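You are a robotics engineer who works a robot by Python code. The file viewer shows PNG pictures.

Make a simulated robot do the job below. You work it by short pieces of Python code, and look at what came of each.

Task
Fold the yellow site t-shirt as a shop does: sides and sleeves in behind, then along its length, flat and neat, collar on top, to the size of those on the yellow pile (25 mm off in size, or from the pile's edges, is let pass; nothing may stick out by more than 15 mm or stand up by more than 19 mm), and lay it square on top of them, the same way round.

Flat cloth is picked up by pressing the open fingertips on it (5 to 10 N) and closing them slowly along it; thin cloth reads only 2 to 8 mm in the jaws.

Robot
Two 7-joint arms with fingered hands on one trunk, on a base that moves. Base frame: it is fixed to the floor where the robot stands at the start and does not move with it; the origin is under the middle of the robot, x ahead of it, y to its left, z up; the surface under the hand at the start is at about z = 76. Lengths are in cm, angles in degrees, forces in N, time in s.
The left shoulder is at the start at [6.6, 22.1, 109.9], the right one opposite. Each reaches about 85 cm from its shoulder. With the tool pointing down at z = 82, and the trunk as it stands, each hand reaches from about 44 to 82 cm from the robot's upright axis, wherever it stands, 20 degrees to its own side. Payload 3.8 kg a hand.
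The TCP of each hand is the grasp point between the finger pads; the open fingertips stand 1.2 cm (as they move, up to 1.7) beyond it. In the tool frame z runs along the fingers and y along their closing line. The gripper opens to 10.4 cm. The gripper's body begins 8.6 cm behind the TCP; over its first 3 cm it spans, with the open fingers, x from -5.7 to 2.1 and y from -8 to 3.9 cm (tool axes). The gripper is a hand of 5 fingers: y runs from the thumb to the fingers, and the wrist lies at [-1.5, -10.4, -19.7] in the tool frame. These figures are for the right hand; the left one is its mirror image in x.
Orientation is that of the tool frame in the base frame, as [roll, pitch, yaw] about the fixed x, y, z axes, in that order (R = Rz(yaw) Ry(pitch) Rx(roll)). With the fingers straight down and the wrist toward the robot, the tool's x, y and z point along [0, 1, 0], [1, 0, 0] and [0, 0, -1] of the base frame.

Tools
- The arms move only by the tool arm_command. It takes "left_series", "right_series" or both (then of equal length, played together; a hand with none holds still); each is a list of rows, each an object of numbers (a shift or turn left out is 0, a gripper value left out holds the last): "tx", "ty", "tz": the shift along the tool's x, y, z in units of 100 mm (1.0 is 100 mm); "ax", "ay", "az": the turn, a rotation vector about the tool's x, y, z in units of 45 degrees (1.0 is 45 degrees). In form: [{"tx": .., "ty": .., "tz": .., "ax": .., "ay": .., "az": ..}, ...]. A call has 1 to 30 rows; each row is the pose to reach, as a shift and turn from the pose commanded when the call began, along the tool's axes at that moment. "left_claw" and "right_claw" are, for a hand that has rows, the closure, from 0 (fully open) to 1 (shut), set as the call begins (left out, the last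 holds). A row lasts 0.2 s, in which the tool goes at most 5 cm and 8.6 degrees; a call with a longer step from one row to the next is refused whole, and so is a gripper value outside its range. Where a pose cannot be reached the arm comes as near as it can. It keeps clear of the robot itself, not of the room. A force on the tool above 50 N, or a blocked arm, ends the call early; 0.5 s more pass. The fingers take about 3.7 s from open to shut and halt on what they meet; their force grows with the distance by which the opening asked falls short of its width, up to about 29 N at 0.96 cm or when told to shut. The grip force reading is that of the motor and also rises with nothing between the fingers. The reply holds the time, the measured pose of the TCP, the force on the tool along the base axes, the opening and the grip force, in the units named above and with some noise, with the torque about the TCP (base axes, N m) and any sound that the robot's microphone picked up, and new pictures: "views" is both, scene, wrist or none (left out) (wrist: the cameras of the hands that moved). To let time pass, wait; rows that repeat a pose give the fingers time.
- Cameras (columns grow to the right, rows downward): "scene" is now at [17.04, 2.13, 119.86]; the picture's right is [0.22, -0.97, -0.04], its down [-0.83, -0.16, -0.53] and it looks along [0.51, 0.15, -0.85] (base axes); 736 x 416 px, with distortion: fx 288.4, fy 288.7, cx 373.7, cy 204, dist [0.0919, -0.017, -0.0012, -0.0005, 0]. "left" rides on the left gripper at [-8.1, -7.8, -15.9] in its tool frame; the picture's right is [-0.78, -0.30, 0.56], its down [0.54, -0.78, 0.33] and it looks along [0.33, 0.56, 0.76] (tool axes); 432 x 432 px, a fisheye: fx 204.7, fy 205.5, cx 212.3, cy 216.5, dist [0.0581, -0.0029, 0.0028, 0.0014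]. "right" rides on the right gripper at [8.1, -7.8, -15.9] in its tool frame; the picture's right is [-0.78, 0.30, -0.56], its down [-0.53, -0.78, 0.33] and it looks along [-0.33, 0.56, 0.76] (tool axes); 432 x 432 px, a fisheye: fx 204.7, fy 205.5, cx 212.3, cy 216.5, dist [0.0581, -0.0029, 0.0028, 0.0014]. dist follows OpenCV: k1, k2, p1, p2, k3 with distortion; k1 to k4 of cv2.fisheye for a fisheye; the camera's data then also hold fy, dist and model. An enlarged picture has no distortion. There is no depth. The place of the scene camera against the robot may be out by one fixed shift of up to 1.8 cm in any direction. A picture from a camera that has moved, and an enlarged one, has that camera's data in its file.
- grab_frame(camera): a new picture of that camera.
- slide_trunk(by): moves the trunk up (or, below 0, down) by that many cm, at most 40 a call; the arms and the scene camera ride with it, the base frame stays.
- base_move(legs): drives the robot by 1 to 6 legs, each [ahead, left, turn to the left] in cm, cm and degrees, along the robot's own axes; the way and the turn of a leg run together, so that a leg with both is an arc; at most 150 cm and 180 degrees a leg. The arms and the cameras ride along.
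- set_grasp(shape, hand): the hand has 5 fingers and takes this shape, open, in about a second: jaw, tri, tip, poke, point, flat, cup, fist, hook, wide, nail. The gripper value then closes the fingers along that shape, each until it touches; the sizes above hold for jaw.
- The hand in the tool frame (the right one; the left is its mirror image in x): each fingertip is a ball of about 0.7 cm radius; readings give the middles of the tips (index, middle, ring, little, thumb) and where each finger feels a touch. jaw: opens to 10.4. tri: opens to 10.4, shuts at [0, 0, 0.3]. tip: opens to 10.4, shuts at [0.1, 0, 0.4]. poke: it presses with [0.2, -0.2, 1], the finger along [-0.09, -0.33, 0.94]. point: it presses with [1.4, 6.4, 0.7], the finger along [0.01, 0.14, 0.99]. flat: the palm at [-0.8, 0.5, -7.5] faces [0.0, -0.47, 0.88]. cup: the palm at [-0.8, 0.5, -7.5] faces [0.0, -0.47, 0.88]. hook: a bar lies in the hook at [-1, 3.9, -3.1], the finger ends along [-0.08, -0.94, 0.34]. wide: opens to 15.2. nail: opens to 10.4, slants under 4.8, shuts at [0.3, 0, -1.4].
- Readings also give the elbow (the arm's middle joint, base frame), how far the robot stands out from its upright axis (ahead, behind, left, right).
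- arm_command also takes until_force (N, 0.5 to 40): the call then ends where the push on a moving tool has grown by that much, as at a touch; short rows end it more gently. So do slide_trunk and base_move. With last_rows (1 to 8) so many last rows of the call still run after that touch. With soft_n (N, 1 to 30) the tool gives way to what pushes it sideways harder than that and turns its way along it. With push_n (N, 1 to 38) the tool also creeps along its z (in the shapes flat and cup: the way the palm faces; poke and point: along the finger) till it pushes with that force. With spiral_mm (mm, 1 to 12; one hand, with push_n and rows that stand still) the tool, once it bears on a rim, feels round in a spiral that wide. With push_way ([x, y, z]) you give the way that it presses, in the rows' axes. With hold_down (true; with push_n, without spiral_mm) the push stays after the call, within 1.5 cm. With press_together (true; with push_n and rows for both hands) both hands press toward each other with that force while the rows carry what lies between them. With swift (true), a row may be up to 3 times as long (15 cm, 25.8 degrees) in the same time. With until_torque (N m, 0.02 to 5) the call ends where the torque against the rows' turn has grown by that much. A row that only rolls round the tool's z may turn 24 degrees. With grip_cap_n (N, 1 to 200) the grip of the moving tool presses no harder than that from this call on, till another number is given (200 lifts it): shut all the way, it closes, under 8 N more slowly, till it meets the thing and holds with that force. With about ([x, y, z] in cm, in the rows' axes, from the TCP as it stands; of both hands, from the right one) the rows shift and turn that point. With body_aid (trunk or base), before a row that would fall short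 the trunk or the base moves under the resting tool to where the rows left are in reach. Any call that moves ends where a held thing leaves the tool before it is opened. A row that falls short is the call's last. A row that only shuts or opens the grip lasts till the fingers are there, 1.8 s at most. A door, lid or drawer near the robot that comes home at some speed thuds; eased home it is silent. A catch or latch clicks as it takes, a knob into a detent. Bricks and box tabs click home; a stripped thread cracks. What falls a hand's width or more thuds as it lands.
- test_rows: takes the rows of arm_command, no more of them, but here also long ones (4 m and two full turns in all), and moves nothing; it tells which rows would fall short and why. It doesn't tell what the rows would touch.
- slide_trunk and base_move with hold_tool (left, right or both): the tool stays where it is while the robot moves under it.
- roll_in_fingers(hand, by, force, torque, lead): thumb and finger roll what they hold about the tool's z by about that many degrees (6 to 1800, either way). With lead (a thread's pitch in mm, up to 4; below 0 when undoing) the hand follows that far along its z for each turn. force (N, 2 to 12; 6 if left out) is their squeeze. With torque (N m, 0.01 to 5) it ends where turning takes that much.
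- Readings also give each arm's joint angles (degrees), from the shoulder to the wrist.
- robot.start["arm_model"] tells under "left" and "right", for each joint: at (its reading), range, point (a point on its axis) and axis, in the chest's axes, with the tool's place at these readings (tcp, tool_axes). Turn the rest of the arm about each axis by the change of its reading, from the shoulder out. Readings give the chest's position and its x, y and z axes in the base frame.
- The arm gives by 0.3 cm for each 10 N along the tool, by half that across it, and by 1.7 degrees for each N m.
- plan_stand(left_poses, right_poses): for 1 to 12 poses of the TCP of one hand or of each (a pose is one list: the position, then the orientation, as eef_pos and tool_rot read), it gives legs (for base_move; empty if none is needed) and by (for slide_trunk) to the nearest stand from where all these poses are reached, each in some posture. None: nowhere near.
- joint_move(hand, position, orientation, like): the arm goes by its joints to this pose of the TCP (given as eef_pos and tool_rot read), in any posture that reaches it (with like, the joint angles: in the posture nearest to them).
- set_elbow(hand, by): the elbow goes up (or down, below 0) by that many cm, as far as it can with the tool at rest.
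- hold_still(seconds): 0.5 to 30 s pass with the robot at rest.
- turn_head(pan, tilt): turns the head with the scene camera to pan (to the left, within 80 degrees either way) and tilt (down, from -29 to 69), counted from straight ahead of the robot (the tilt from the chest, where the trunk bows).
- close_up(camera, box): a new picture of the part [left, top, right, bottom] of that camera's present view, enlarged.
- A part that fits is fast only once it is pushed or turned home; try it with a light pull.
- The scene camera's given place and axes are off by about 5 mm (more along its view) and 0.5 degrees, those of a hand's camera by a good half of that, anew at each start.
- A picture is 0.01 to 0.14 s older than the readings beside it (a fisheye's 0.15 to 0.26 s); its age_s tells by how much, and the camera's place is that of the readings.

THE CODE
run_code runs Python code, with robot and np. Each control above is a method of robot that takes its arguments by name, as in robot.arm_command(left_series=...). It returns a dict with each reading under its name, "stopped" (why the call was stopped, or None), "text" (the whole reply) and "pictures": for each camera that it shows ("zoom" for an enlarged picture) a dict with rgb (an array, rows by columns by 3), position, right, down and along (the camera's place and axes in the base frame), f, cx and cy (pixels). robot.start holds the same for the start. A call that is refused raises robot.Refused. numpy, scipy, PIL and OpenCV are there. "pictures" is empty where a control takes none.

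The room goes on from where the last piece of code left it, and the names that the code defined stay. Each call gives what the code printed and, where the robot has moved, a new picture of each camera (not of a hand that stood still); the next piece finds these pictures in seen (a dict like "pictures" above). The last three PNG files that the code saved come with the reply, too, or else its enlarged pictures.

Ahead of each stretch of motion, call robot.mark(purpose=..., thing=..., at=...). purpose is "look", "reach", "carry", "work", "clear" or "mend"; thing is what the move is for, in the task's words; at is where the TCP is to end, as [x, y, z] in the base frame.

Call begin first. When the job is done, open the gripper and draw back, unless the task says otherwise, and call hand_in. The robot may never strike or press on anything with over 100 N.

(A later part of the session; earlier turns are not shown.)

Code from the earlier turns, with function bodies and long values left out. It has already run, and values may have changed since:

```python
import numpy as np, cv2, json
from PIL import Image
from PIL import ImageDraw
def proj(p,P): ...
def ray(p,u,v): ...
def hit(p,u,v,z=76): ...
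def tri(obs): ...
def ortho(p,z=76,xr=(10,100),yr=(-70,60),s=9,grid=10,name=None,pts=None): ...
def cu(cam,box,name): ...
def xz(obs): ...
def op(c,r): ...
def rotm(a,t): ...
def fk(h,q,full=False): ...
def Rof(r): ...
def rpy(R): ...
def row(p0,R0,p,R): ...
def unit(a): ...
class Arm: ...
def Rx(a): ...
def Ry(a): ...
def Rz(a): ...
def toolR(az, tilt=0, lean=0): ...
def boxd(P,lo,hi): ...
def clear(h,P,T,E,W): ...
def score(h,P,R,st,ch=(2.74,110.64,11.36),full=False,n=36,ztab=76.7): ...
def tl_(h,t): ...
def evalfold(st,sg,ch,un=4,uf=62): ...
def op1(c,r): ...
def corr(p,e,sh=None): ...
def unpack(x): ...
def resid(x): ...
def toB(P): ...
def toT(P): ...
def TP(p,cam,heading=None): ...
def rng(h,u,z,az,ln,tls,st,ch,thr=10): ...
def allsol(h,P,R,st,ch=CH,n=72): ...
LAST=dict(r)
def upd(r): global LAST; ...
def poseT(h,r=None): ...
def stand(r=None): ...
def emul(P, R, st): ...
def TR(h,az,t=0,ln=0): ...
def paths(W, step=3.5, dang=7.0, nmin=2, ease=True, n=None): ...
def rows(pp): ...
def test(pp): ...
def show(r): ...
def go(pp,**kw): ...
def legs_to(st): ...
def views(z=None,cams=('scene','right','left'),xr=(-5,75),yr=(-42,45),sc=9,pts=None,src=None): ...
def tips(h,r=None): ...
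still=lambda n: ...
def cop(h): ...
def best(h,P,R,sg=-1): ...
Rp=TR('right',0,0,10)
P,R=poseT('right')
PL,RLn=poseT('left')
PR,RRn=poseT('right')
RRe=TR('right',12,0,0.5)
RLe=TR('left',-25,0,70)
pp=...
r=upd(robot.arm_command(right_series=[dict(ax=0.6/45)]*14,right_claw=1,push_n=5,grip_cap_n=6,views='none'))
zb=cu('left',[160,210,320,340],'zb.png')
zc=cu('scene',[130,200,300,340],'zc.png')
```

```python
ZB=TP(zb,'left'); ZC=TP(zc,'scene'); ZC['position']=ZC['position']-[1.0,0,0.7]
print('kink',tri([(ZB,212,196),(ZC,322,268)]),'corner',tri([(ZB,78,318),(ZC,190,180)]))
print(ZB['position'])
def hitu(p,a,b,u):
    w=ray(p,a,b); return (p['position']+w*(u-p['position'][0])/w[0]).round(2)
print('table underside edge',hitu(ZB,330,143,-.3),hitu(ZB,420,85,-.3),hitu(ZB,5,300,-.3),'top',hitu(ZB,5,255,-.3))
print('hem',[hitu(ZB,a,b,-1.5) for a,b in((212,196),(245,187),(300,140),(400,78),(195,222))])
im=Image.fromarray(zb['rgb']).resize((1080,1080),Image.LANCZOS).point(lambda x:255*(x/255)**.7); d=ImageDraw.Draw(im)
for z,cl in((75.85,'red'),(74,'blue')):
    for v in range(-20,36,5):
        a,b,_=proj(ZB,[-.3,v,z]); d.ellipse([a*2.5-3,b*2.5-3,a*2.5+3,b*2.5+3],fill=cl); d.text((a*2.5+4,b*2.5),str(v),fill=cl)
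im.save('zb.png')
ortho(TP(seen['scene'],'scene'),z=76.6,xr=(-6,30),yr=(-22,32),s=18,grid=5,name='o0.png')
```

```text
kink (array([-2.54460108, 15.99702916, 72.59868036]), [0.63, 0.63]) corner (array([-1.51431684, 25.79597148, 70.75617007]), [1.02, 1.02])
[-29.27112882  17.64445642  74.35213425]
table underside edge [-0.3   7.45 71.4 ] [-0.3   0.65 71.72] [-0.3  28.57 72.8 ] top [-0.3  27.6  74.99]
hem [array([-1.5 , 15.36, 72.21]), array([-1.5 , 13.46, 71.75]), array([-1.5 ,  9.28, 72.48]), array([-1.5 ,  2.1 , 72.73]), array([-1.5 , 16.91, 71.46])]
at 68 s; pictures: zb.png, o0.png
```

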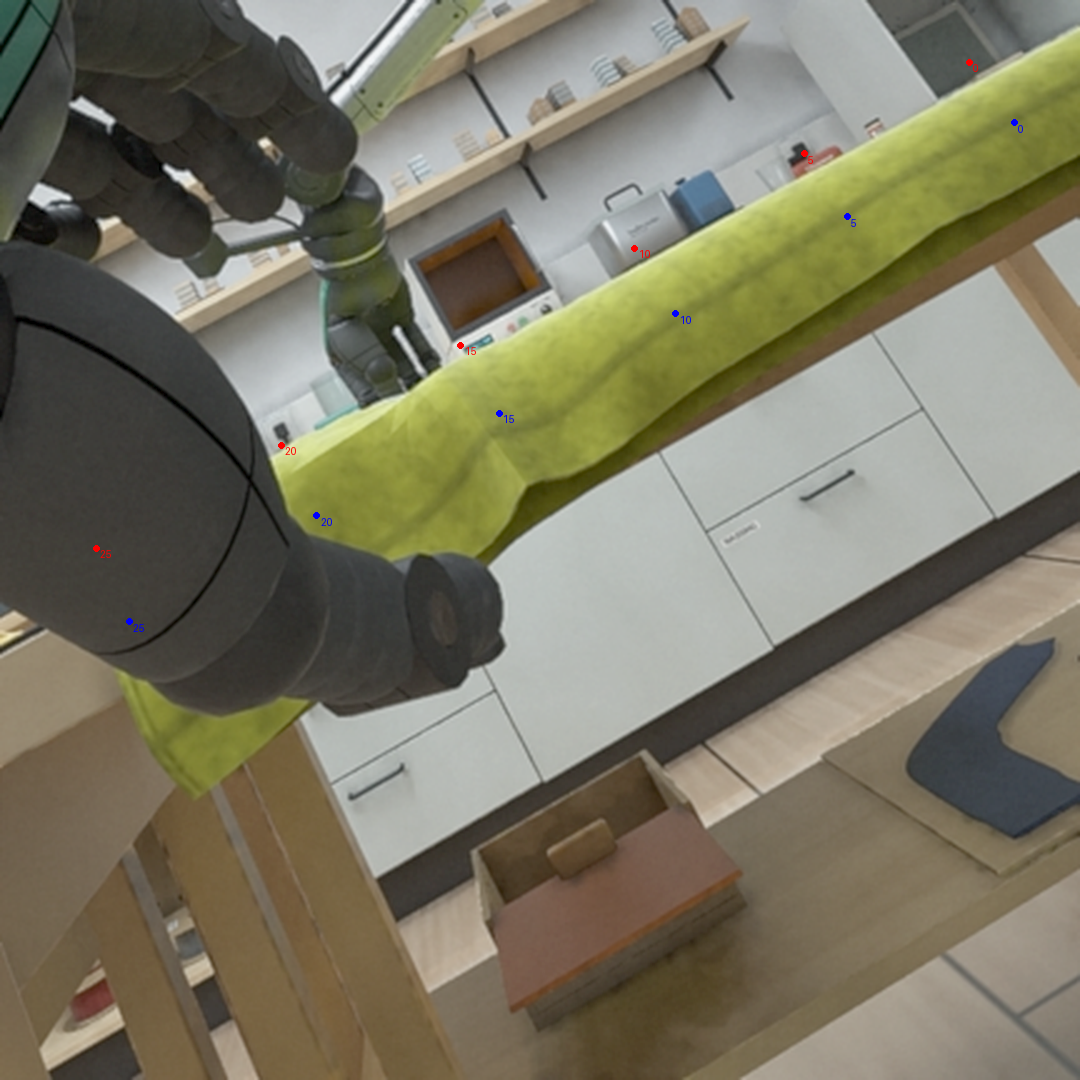

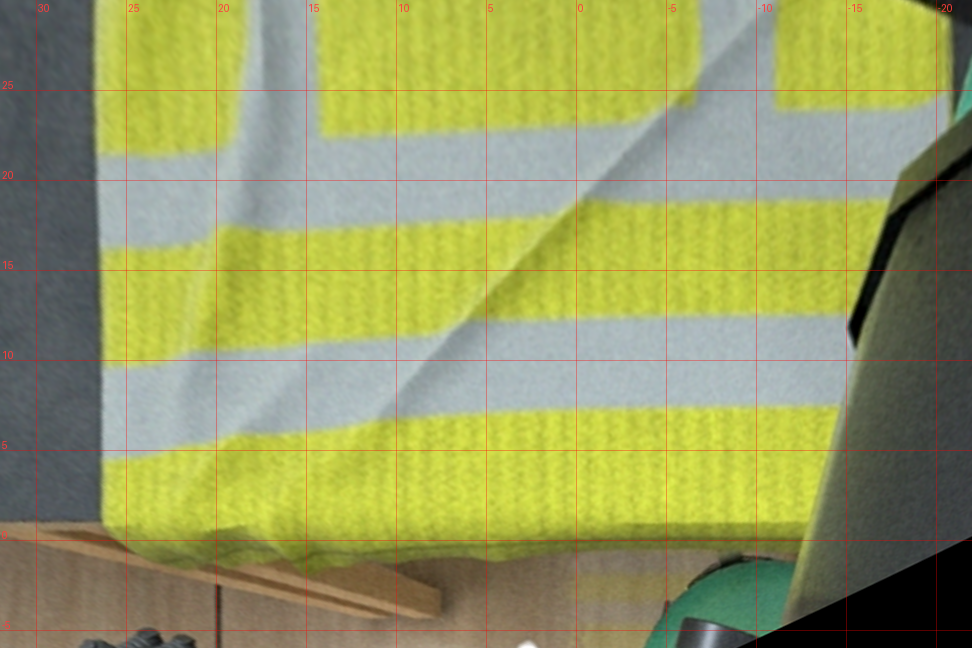

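```python
RLg=TR('left',-22,0,82); th=np.array([0,-4.55,0.27]); off=RLg@th; print(off,RLg@[-.6,4.5,.4])
VG=15.3
T_=lambda u,z:(np.array([u,VG,z])-off,RLg)
pp=paths({'left':[T_(-6,69.7),T_(-2,69.6),T_(0.3,69.8),T_(0.0,70.9)]},step=1.2,dang=4); print(len(pp['left']),test(pp))
robot.mark(purpose='reach',thing='yellow t-shirt, hem at the left fold line',at=toB(T_(0,70.9)[0]).round(1).tolist())
r=go(pp,left_claw=0.27,until_force=4,views='none'); print(tips('left').round(1))
zb=cu('left',[160,190,320,350],'zb.png'); zc=cu('scene',[130,200,300,340],'zc.png')
```

```text
[-0.33922433  0.13705553 -4.54329645] [ 0.723176   -0.93930292  4.40053707]
13 every row is in reach
t 74.6 stopped: None stand [-21.6 -19.3  74.1] chest 110.56
  left [ 0.42 15.15 75.46] z-axis [ 0.92 -0.37 -0.14] F [-0.3  0.3  0.5] gap 7.57 grip 0.1 q [  26.    5.  -36.   59.  139.  -81. -120.]
  right [60.14 16.3  77.6 ] z-axis [-0.  0. -1.] F [-1.4 -0.4  5.5] gap 0.0 grip 5.6 q [ 74.  65. -70.  48.  55. -54.  56.]
   left joints allow a turn about the tool's z of : [70.0, -120.0]
[[ 1.1 14.2 79.8]
 [ 1.8 15.8 79.8]
 [ 2.1 17.3 80. ]
 [ 1.3 19.3 79.8]
 [ 0.1 15.2 70.9]]
at 75 s; pictures: scene, left, zb.png, zc.png
```

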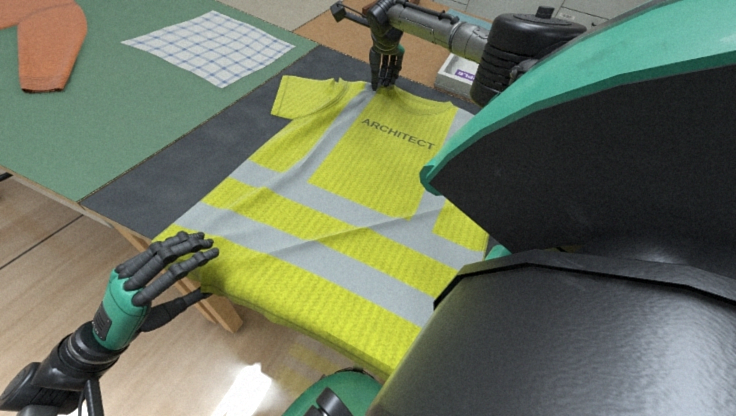

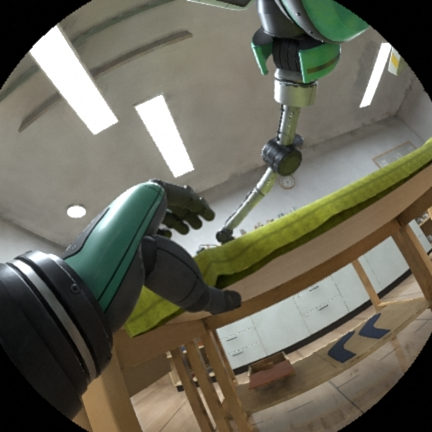

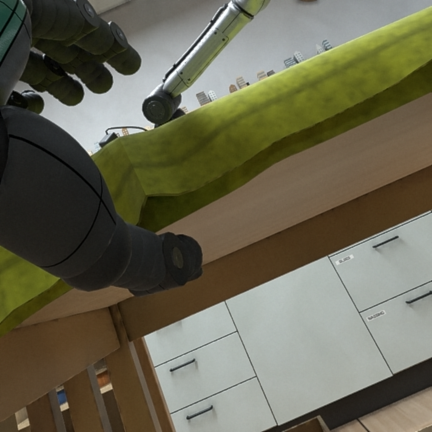

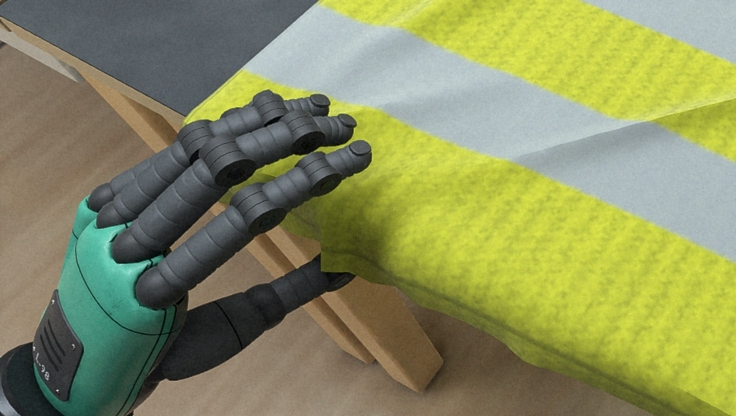

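```python
P,R=poseT('left')
pts=[[-.1,15.2,75.6],[-.9,15.2,75.7],[-1.5,15.2,75.8],[-1.8,15.2,76.2],[-1.9,15.2,76.6],[-2.0,15.2,77.0],[-2.0,15.2,77.3]]+[[-2.0,15.2,77.4]]*9
robot.mark(purpose='work',thing='yellow t-shirt, grip the hem at the left fold line',at=toB(pts[-1]).round(1).tolist())
r=go({'left':[(np.array(p),R) for p in pts]},left_claw=1,grip_cap_n=10,views='none'); print(LAST['left_fingertips'])
zb=cu('left',[160,190,280,310],'zb.png'); zc=cu('scene',[130,200,300,340],'zc.png')
```

```text
t 78.1 stopped: None stand [-21.6 -19.3  74.1] chest 110.6
  left [-1.94 15.18 77.35] z-axis [ 0.92 -0.37 -0.14] F [-0.2  0.2  0.3] gap 0.0 grip 10.4 q [  23.   10.  -36.   68.  141.  -79. -116.]
  right [60.14 16.3  77.6 ] z-axis [ 0.  0. -1.] F [-1.1 -0.5  5.5] gap 0.0 grip 5.9 q [ 74.  65. -70.  47.  55. -54.  56.]
   left_mean force : [-0.18, 0.15, 0.27]
   right_mean force : [-1.2, -0.31, 5.48]
   left joints allow a turn about the tool's z of : [80.0, -130.0]
[[-0.52, 0.3, 0.43], [1.05, 0.09, 0.52], [2.69, 0.02, 0.02], [4.31, 4.33, -1.16], [0.05, -1.14, 0.46]]
at 78 s; pictures: scene, left, zb.png, zc.png
```

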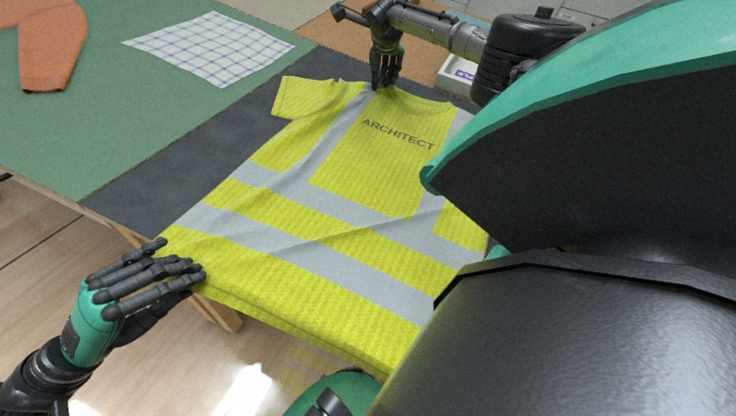

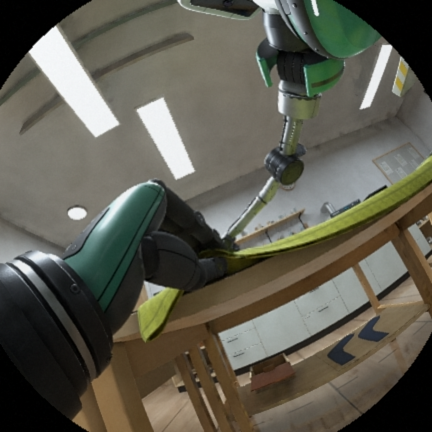

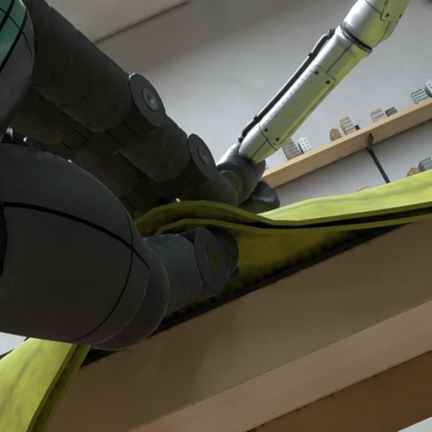

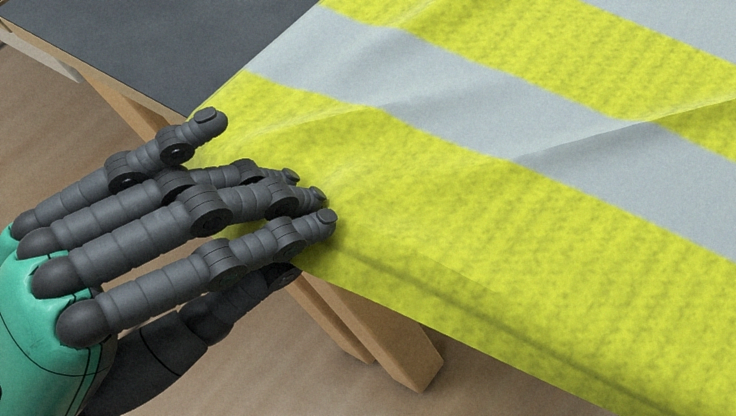

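```python
def pair(vn,zn,vf,zf,D,un,Rl,Rr):
    uf=un+np.sqrt(D*D-(vf-vn)**2-(zf-zn)**2); return (np.array([un,vn,zn]),Rl),(np.array([uf,vf,zf]),Rr)
def two(L): return {'left':[a for a,b in L],'right':[b for a,b in L]}
D=62.8
UP1=[pair(14.4,81.5,15.2,82,62.4,-2,TR('left',-23,0,78),TR('right',11,0,4)),pair(11,87.5,11,88.5,D,-2,TR('left',-27,0,72),TR('right',8,0,10))]
UP2=[pair(4,95.5,2,99,D,-2,TR('left',-36,0,62),TR('right',4,0,18)),pair(-2.5,100.5,-6,105,D,-2,TR('left',-42,0,58),TR('right',0,0,22))]
DN=[pair(1.5,98.5,-1,102.5,D,-2,TR('left',-38,0,60),TR('right',0,0,22)),pair(5.5,95.5,4,98.7,D,-2,TR('left',-34,0,63),TR('right',0,0,22)),pair(13.5,88.3,13,90,D,-2,TR('left',-27,0,68),TR('right',0,0,24)),pair(21,81,21,82,D,-2,TR('left',-22,0,72),TR('right',0,0,28)),pair(25,77.8,25,78.6,D,-2,TR('left',-20,0,74),TR('right',0,0,30))]
print(test(two(UP1+UP2+DN)))
for a,b in (UP2[-1],DN[-1]): print(best('left',*a),'|',best('right',*b))
pp=paths(two(UP1),step=1.8); print(len(pp['left']),test(pp))
robot.mark(purpose='work',thing='yellow t-shirt, fold the left side behind',at=toB(DN[-1][1][0]).round(1).tolist())
r=go(pp,grip_cap_n=11,views='none'); print(LAST['left_fingertips'],LAST['right_fingertips'])
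```

```text
every row is in reach
[ 21.   4. -36. 129.  93. -74. -46.] E[-39.  -0.  81.] mg 15 cl 3.3 | [ 74.  18.  59. 100. -41. -76. -21.] E[19.  2. 99.] mg 39 cl 14.2
[  37.    7.  -29.   54.  133.  -82. -110.] E[-39.   8.  85.] mg 30 cl 6.1 | [  92.   36. -137.   26.   55.  -50.  107.] E[ 23.  -0. 104.] mg 10 cl 16.2
9 every row is in reach
t 81.3 stopped: None stand [-21.6 -19.3  74.1] chest 110.6
  left [-1.98 10.97 87.5 ] z-axis [ 0.85 -0.43 -0.31] F [ 0.7  0.1 -0.1] gap 0.0 grip 11.0 q [ 22.  22. -39. 102. 133. -60. -94.]
  right [60.89 11.   88.21] z-axis [ 0.17  0.02 -0.99] F [-0.6  0.2 -0.1] gap 0.0 grip 11.0 q [ 76.  83. -68.  74.  45. -64.  68.]
   left joints allow a turn about the tool's z of : [120.0, -90.0]
   right joints allow a turn about the tool's z of : [60.0, -90.0]
[[-0.8, 0.3, 0.46], [1.05, 0.09, 0.52], [2.69, 0.02, 0.02], [4.31, 4.33, -1.16], [0.08, -0.98, 0.39]] [[0.65, -0.1, 0.24], [-1.09, -0.04, 0.5], [-2.7, -0.02, -0.01], [-4.24, 0.13, -1.21], [0.0, -1.65, 0.28]]
at 82 s; pictures: scene, right, left
```

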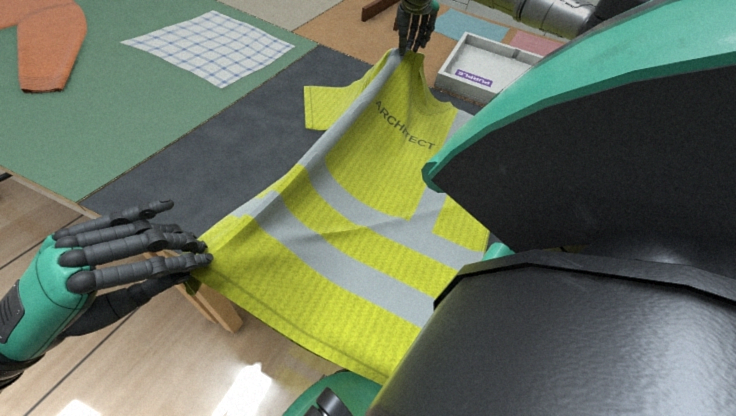

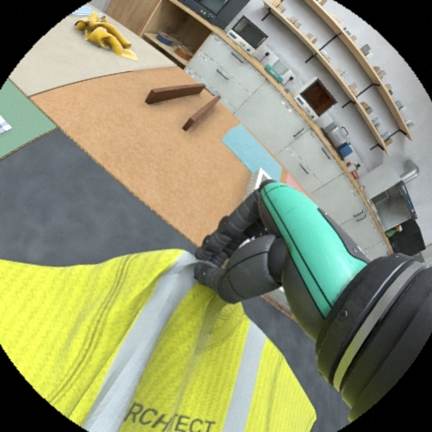

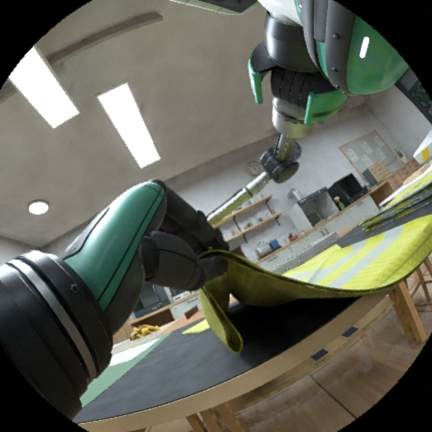

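```python
D=63.5
UP2=[pair(4,95.5,2,99,63.3,-2.3,TR('left',-36,0,62),TR('right',4,0,18)),pair(-2.5,100.5,-6,105,D,-2.5,TR('left',-42,0,58),TR('right',0,0,22))]
pp=paths(two(UP2),step=2.0); print(len(pp['left']),test(pp))
r=go(pp,views='none'); print(LAST['left_fingertips'],LAST['right_fingertips'])
```

```text
15 every row is in reach
t 85.1 stopped: None stand [-21.6 -19.3  74.1] chest 110.59
  left [ -2.52  -2.53 100.55] z-axis [ 0.63 -0.57 -0.53] F [ 1.3 -0.  -0.1] gap 0.0 grip 11.0 q [ 44.  28. -54. 131. 116. -46. -54.]
  right [ 60.62  -6.07 104.96] z-axis [ 0.38  0.   -0.93] F [-1.1 -0.2 -0.3] gap 0.0 grip 11.1 q [ 83. 115. -64. 100.  46. -71.  68.]
   left joints allow a turn about the tool's z of : [100.0, -20.0]
   right joints allow a turn about the tool's z of : [60.0, -130.0]
[[-0.8, 0.3, 0.46], [1.05, 0.09, 0.52], [2.69, 0.02, 0.02], [4.31, 4.33, -1.16], [0.02, -0.96, 0.29]] [[0.65, -0.1, 0.24], [-1.09, -0.04, 0.5], [-2.7, -0.02, -0.01], [-4.24, 0.13, -1.21], [0.0, -1.65, 0.28]]
at 86 s; pictures: scene, right, left
```

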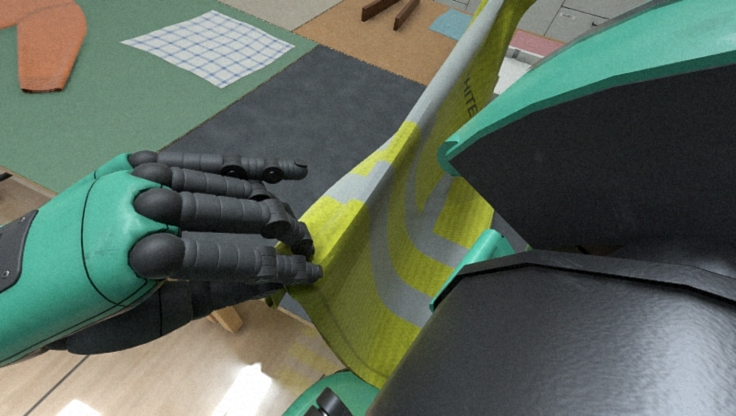

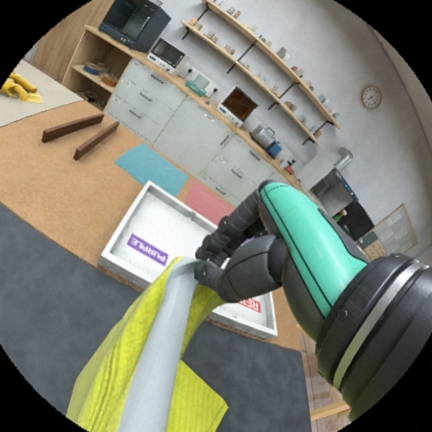

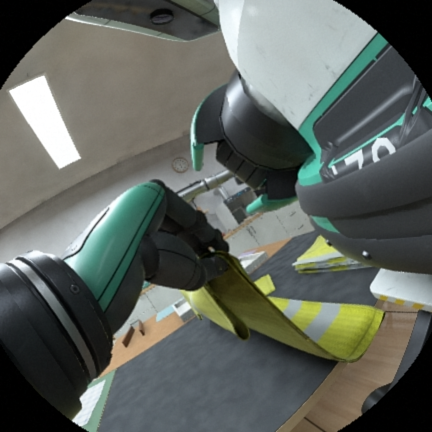

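```python
zb=cu('left',[165,235,345,375],'zb.png'); Image.fromarray(zb['rgb']).resize((900,900),Image.LANCZOS).save('zb.png')
za=cu('right',[40,240,250,432],'za.png')
ZB=TP(zb,'left'); print(ZB['position'])
```

```text
[-21.32831999   3.26578186 102.12553928]
at 87 s; pictures: zb.png, za.png
```

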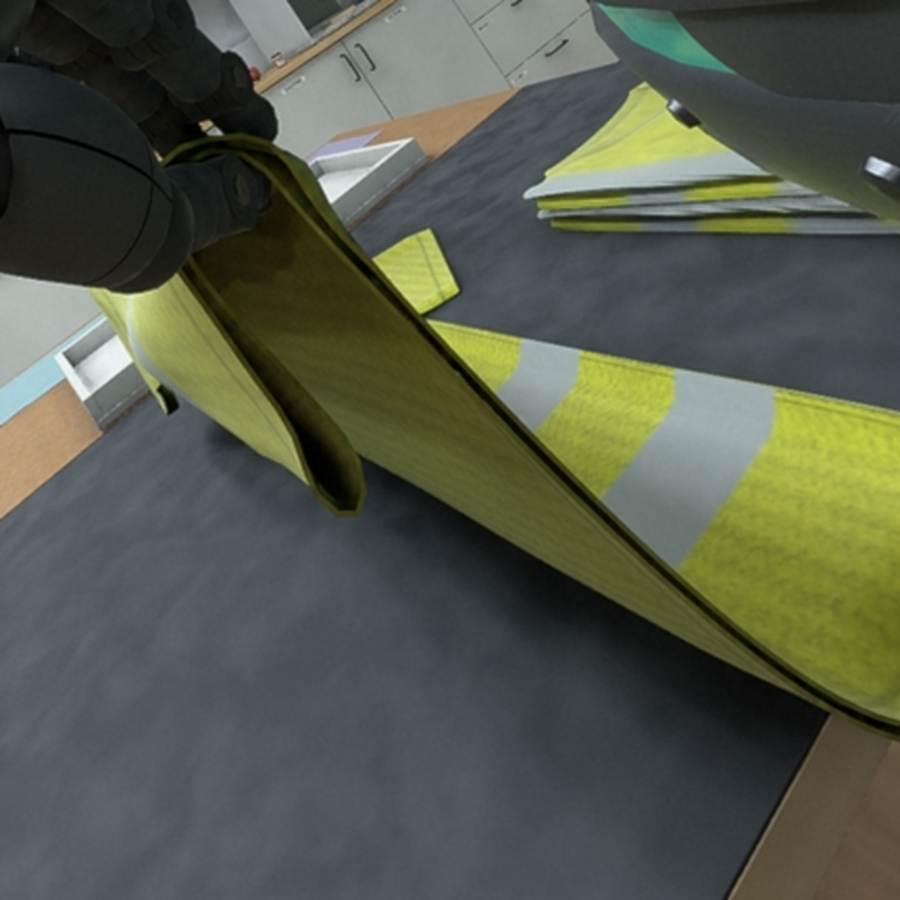

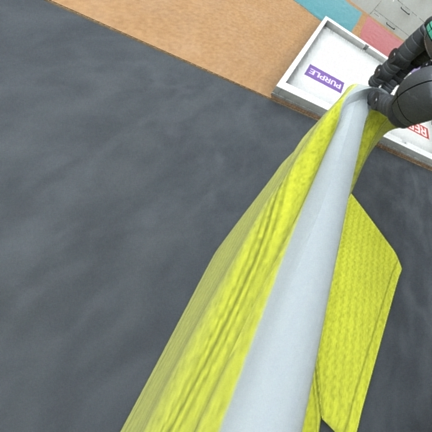

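```python
print('sleeve corner',hitu(ZB,170*.48,410*.48,35), 'tip would be at px',np.array(proj(ZB,[48,-4,77.5])[:2])/.48)
DN=[pair(1.5,99,-1.5,103,D,-2.5,TR('left',-38,0,60),TR('right',0,0,22)),pair(5.5,96,4,99,D,-2.5,TR('left',-34,0,63),TR('right',0,0,22)),pair(13.5,88.5,13,90.3,D,-2.5,TR('left',-27,0,68),TR('right',0,0,24)),pair(21,81.5,21,82.5,D,-2.5,TR('left',-22,0,72),TR('right',0,0,28)),pair(24.8,78.3,24.8,79.2,D,-2.5,TR('left',-20,0,74),TR('right',0,0,30))]
pp=paths(two(DN),step=1.7); print(len(pp['left']),test(pp))
```

```text
sleeve corner [35.   -0.68 83.62] tip would be at px [204.1939259  409.34632739]
26 every row is in reach
at 87 s; pictures: scene
```

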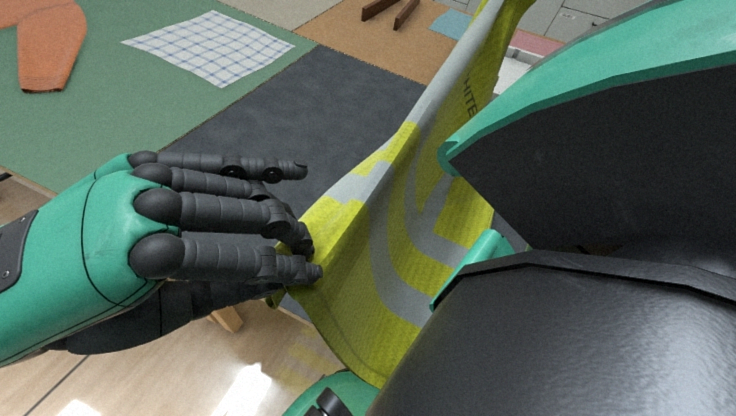

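```python
DN0=[pair(-2,101.8,-5.5,107,D,-2.5,TR('left',-42,0,58),TR('right',0,0,22)),pair(2,100,-1,104.3,D,-2.5,TR('left',-38,0,60),TR('right',0,0,22)),pair(6.5,96,5,99.3,D,-2.5,TR('left',-34,0,63),TR('right',0,0,22))]+DN[2:]
pp=paths(two(DN0),step=1.7); print(len(pp['left'])); t=test(pp); print(t)
assert 'every row' in t
r=go(pp,views='none'); print(LAST['left_fingertips'],LAST['right_fingertips'])
zb=cu('left',[165,200,365,375],'zb.png')
ortho(TP(robot.grab_frame(camera='scene')['pictures']['scene'],'scene'),z=76.8,xr=(-8,75),yr=(-25,45),s=11,grid=5,name='o0.png')
```

```text
28
every row is in reach
t 92.6 stopped: None stand [-21.6 -19.3  74.1] chest 110.59
  left [-2.52 24.81 78.32] z-axis [ 0.9  -0.33 -0.28] F [ 1.  -0.1  0.4] gap 0.0 grip 11.3 q [  37.   11.  -34.   58.  138.  -79. -110.]
  right [61.02 24.71 79.13] z-axis [ 0.5   0.   -0.87] F [-1.3 -0.7  0.7] gap 0.0 grip 11.4 q [ 75.  44. -71.  33.   7. -58.  95.]
   left joints allow a turn about the tool's z of : [80.0, -280.0]
   right joints allow a turn about the tool's z of : [10.0, -60.0]
[[-0.8, 0.3, 0.46], [1.05, 0.09, 0.52], [2.69, 0.02, 0.02], [4.31, 4.33, -1.16], [0.02, -0.96, 0.29]] [[0.54, -0.04, 0.28], [-1.09, -0.04, 0.5], [-2.7, -0.02, -0.01], [-4.24, 0.13, -1.21], [-0.01, -1.45, 0.22]]
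at 93 s; pictures: scene, right, left, zb.png, o0.png
```

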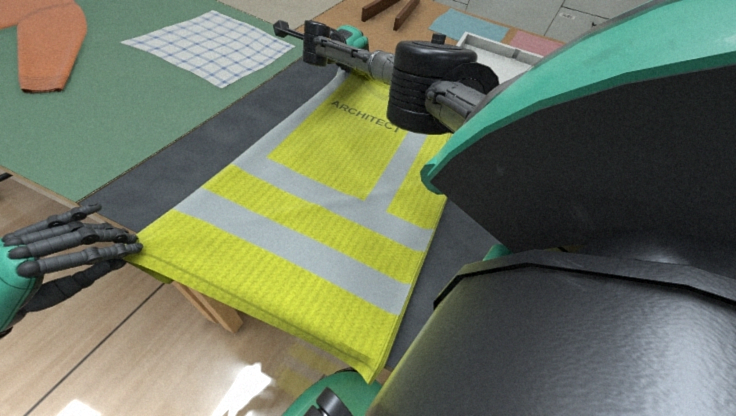

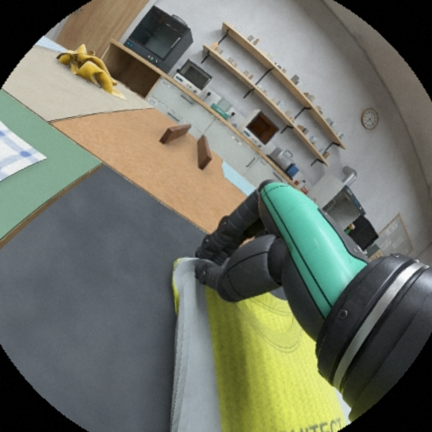

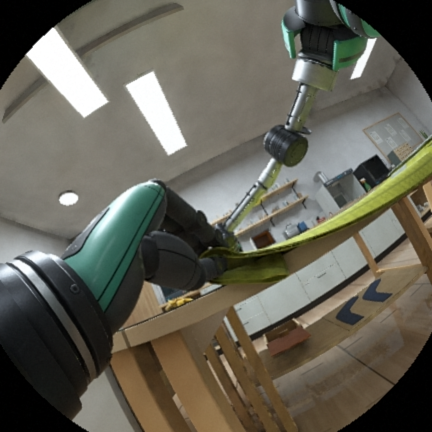

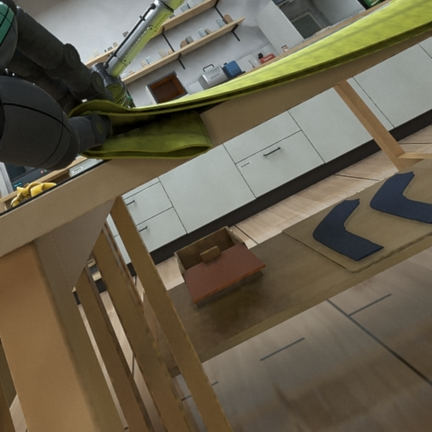

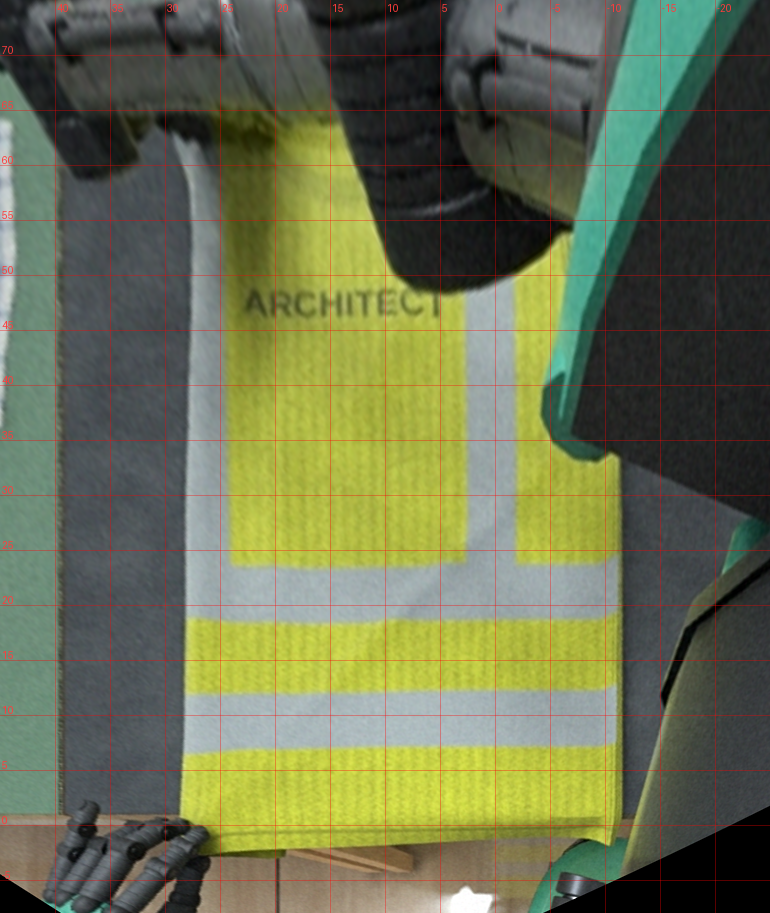

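```python
PL,RLn=poseT('left'); PR,RRn=poseT('right')
robot.mark(purpose='clear',thing='yellow t-shirt, left fold',at=toB(PR+[1,0,4]).round(1).tolist())
pp={'left':[(PL+[0,0,-.1*k],RLn) for k in(1,2,3,4,4)],'right':[(PR+d,RRn) for d in np.array([[0,0,-.2],[.1,0,-.2],[.3,0,0],[.5,0,.2],[.7,0,.4]])]}
r=go(pp,left_claw=0.8,right_claw=0.78,views='none')
PL,RLn=poseT('left'); PR,RRn=poseT('right')
RR2=TR('right',-12,0,0.5); RL2=TR('left',-22,0,82)
pp=paths({'left':[(PL+[-4.5,1,0],RLn),([-9.5,20,77],RLn),([-9,1.5,76.5],RL2)],'right':[(PR+[0.5,0,3],RRn),([61,20,83.5],TR('right',0,0,22)),([61,0.3,82],RR2)]},step=2.2); t=test(pp); print(len(pp['left']),t)
assert 'every row' in t
robot.mark(purpose='reach',thing='yellow t-shirt, right fold line',at=toB([61,0.3,82]).round(1).tolist())
r=go(pp,left_claw=0.4,right_claw=0.58,views='both'); pc=r['pictures']
ortho(TP(pc['scene'],'scene'),z=76.8,xr=(-8,75),yr=(-28,42),s=11,grid=5,name='o0.png')
ortho(TP(pc['right'],'right'),z=76.7,xr=(40,72),yr=(-18,32),s=20,grid=5,name='o1.png',pts=tips('right'))
zb=cu('left',[130,180,350,360],'zb.png')
```

```text
t 94.2 stopped: None stand [-21.6 -19.3  74.1] chest 110.59
  left [-2.58 24.81 77.89] z-axis [ 0.9  -0.33 -0.28] F [-0.   0.1  0.5] gap 2.12 grip 0.0 q [  37.   10.  -34.   57.  137.  -80. -110.]
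  right [61.71 24.75 79.58] z-axis [ 0.5   0.   -0.87] F [ 0.2 -0.1  0.4] gap 2.31 grip 0.1 q [ 76.  42. -71.  30.   7. -56.  94.]
   left joints allow a turn about the tool's z of : [70.0, -280.0]
   right joints allow a turn about the tool's z of : [0.0, -60.0]
16 every row is in reach
t 98.1 stopped: None stand [-21.6 -19.3  74.1] chest 110.62
  left [-9.04  1.56 76.51] z-axis [ 0.92 -0.37 -0.14] F [-0.4  0.4  0.5] gap 6.14 grip 0.0 q [  -2.   23.  -35.   95.  139.  -75. -123.]
  right [60.94  0.26 82.01] z-axis [ 0.01 -0.01 -1.  ] F [0.2 0.4 0.2] gap 4.23 grip 0.1 q [ 61.  91. -64.  74.  56. -67.  82.]
   left joints allow a turn about the tool's z of : [90.0, -30.0]
   right joints allow a turn about the tool's z of : [60.0, -100.0]
at 98 s; pictures: scene, right, left, o0.png, o1.png, zb.png
```

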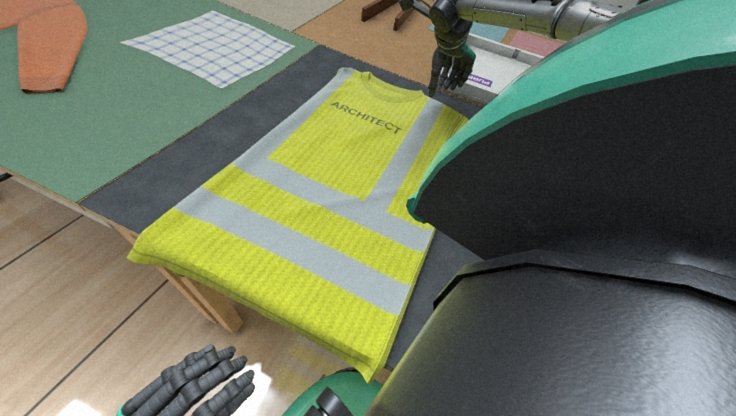

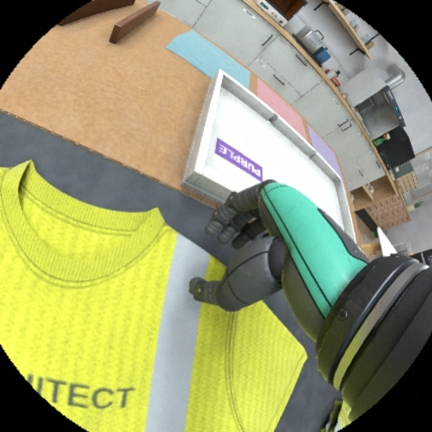

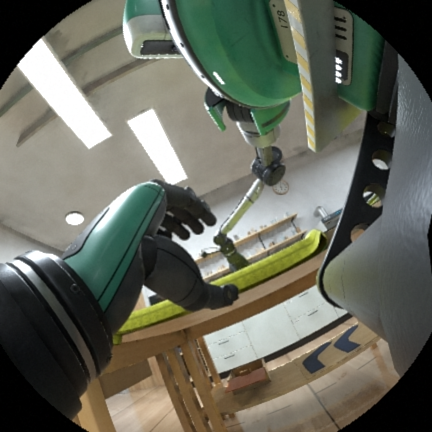

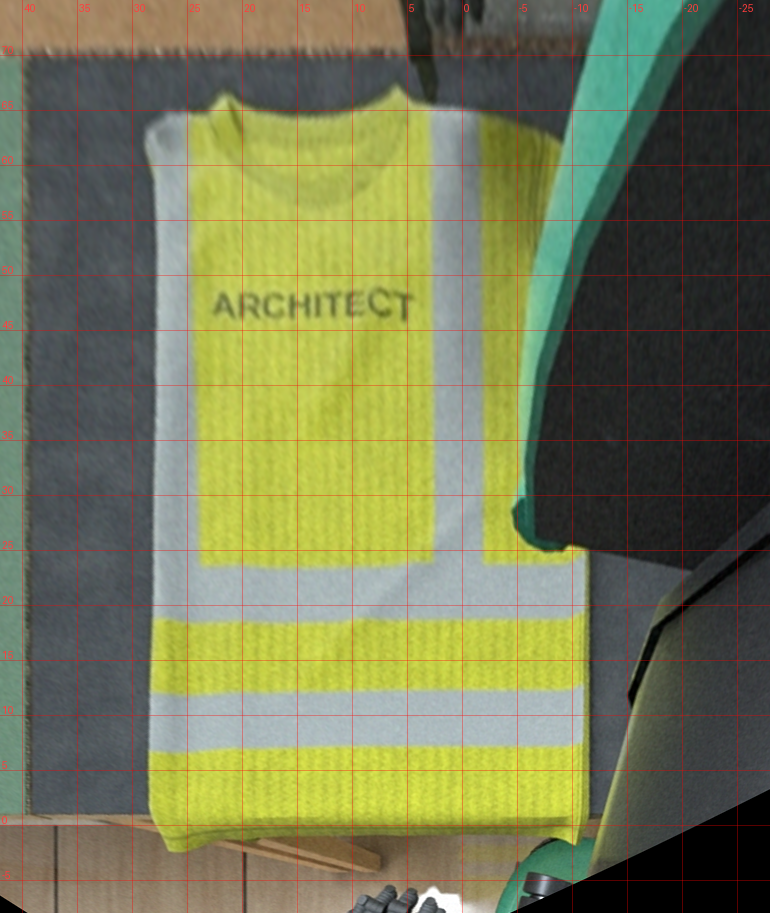

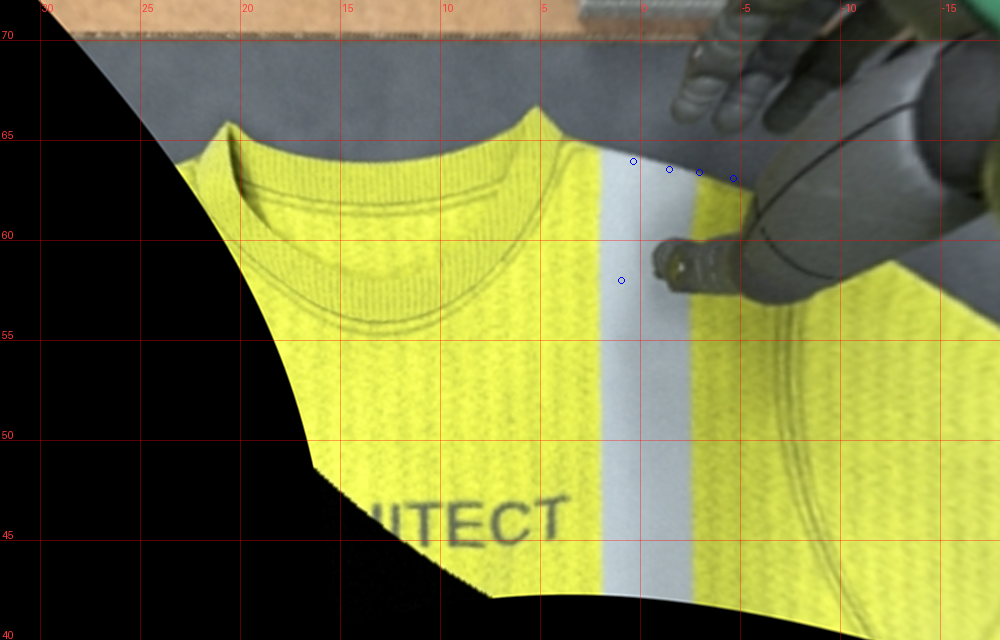

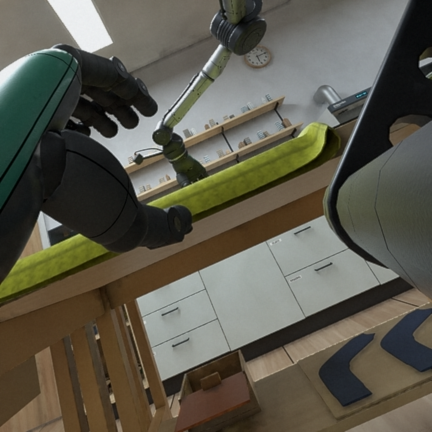

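```python
zb=cu('left',[225,235,325,320],'zb.png'); zc=cu('scene',[230,280,400,390],'zc.png')
ZB=TP(zb,'left'); ZC=TP(zc,'scene'); ZC['position']=ZC['position']-[1.0,0,0.7]; print(ZB['position'],ZC['position'])
im=Image.fromarray(zb['rgb']).resize((1080,1080),Image.LANCZOS).point(lambda x:255*(x/255)**.6); d=ImageDraw.Draw(im)
for z,cl in((76,'red'),(75,'white'),(74,'blue'),(73,'cyan'),(72,'magenta')):
    for v in range(-20,10,3):
        a,b,_=proj(ZB,[-.3,v,z]); d.ellipse([a*2.5-3,b*2.5-3,a*2.5+3,b*2.5+3],fill=cl); d.text((a*2.5+4,b*2.5),'%d,%d'%(v,z),fill=cl)
im.save('zb.png')
im=Image.fromarray(zc['rgb']).resize((1472,832),Image.LANCZOS); d=ImageDraw.Draw(im)
for u,cl in((-.3,'red'),(-1.3,'white'),(-2.3,'blue'),(-3.3,'cyan')):
    for v in range(-15,12,3):
        a,b,_=proj(ZC,[u,v,74]); d.ellipse([a*2-3,b*2-3,a*2+3,b*2+3],fill=cl); d.text((a*2+4,b*2),'%d'%v,fill=cl)
im.save('zc.png')
```

```text
[-27.85577545   0.18726131  70.67878749] [ -9.65428799  -7.50160439 118.59592238]
at 98 s; pictures: zb.png, zc.png
```

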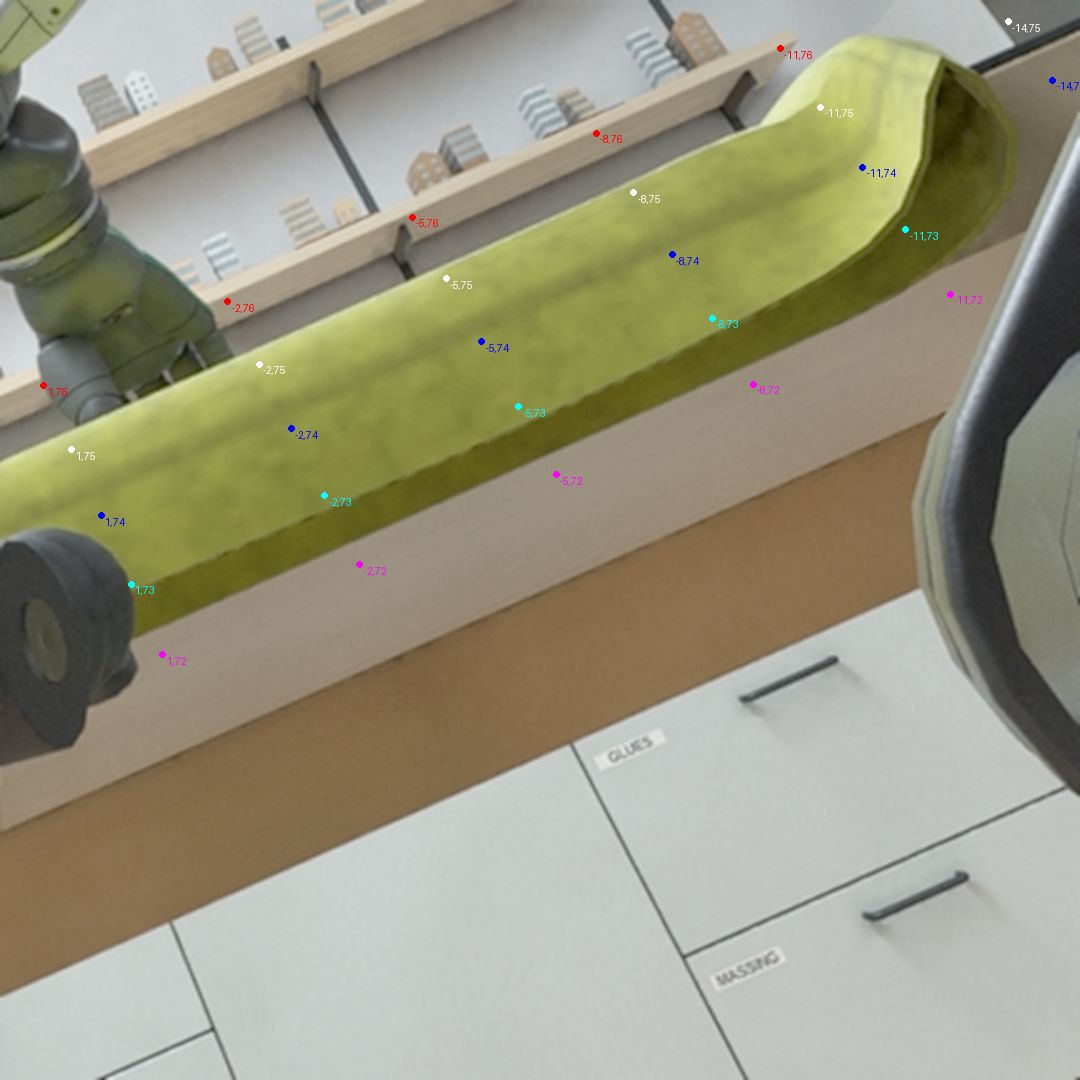

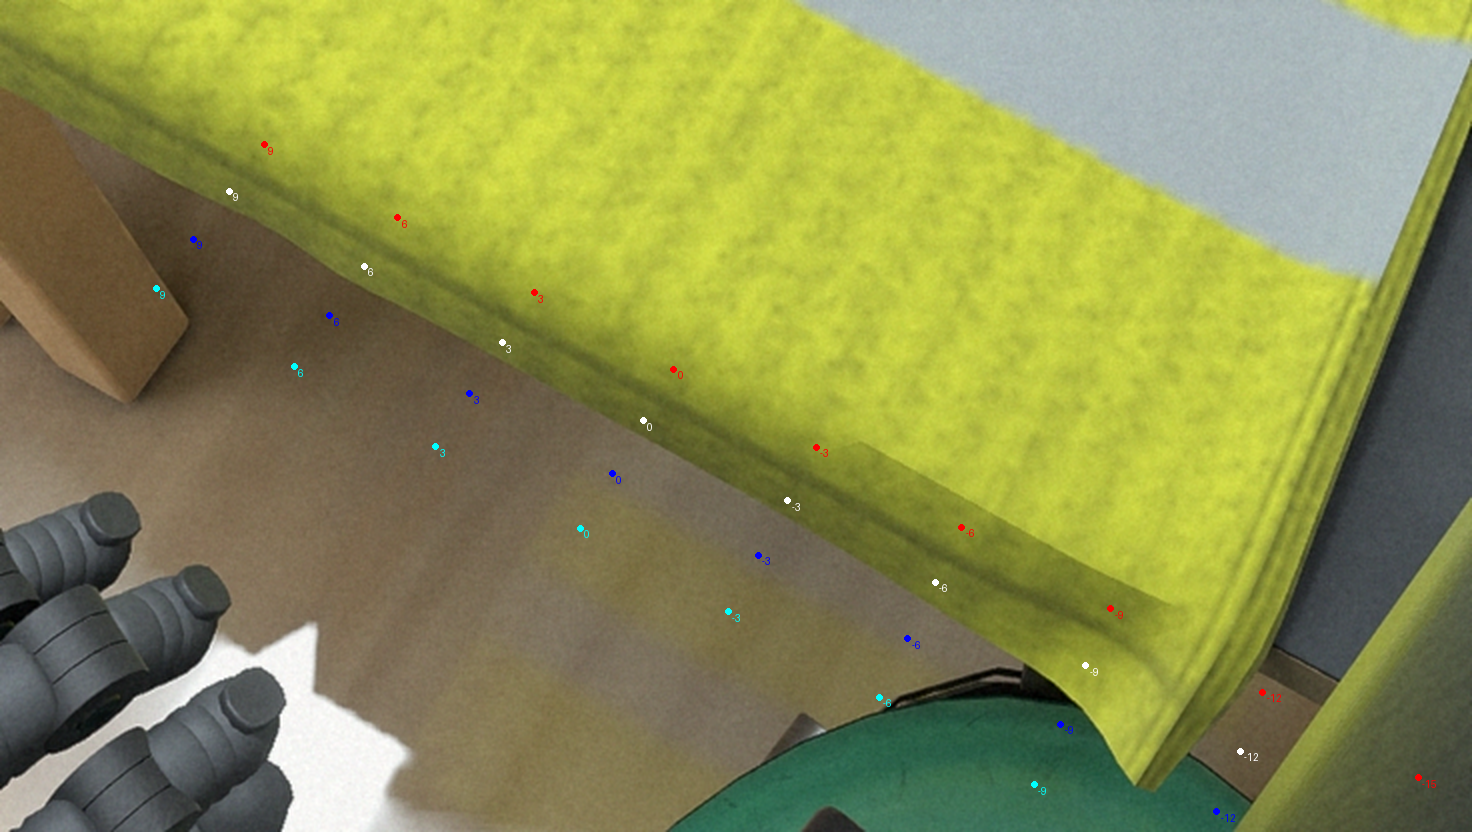

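```python
def overlay(p,pts,name,k=2,rad=None):
    im=Image.fromarray(p['rgb']).resize((p['rgb'].shape[1]*k,p['rgb'].shape[0]*k),Image.LANCZOS).point(lambda x:255*(x/255)**.7); d=ImageDraw.Draw(im)
    for i,P in enumerate(pts):
        a,b,_=proj(p,P); a=(a+.5)*k; b=(b+.5)*k; rr=3 if rad is None else rad*p['f']*k/((P-p['position'])@p['along']); d.ellipse([a-rr,b-rr,a+rr,b+rr],outline='red')
    im.save(name)
z_=cu('left',[170,180,270,320],'a.png'); overlay(TP(z_,'left'),tips('left'),'a.png',rad=.72)
z_=cu('scene',[150,330,290,416],'b.png'); Z_=TP(z_,'scene'); overlay(Z_,tips('left'),'b.png',rad=.72)
z_=cu('scene',[400,40,500,115],'c.png'); Z2_=TP(z_,'scene'); overlay(Z2_,tips('right'),'c.png',rad=.72)
ZC0=TP(zc,'scene')
print(tri([(ZB,945/2.5,58/2.5),(ZC0,1138/2,785/2)]))
```

```text
(array([ -1.85429945, -11.31495822,  74.61732564]), [0.78, 0.78])
at 98 s; pictures: a.png, b.png, c.png
```

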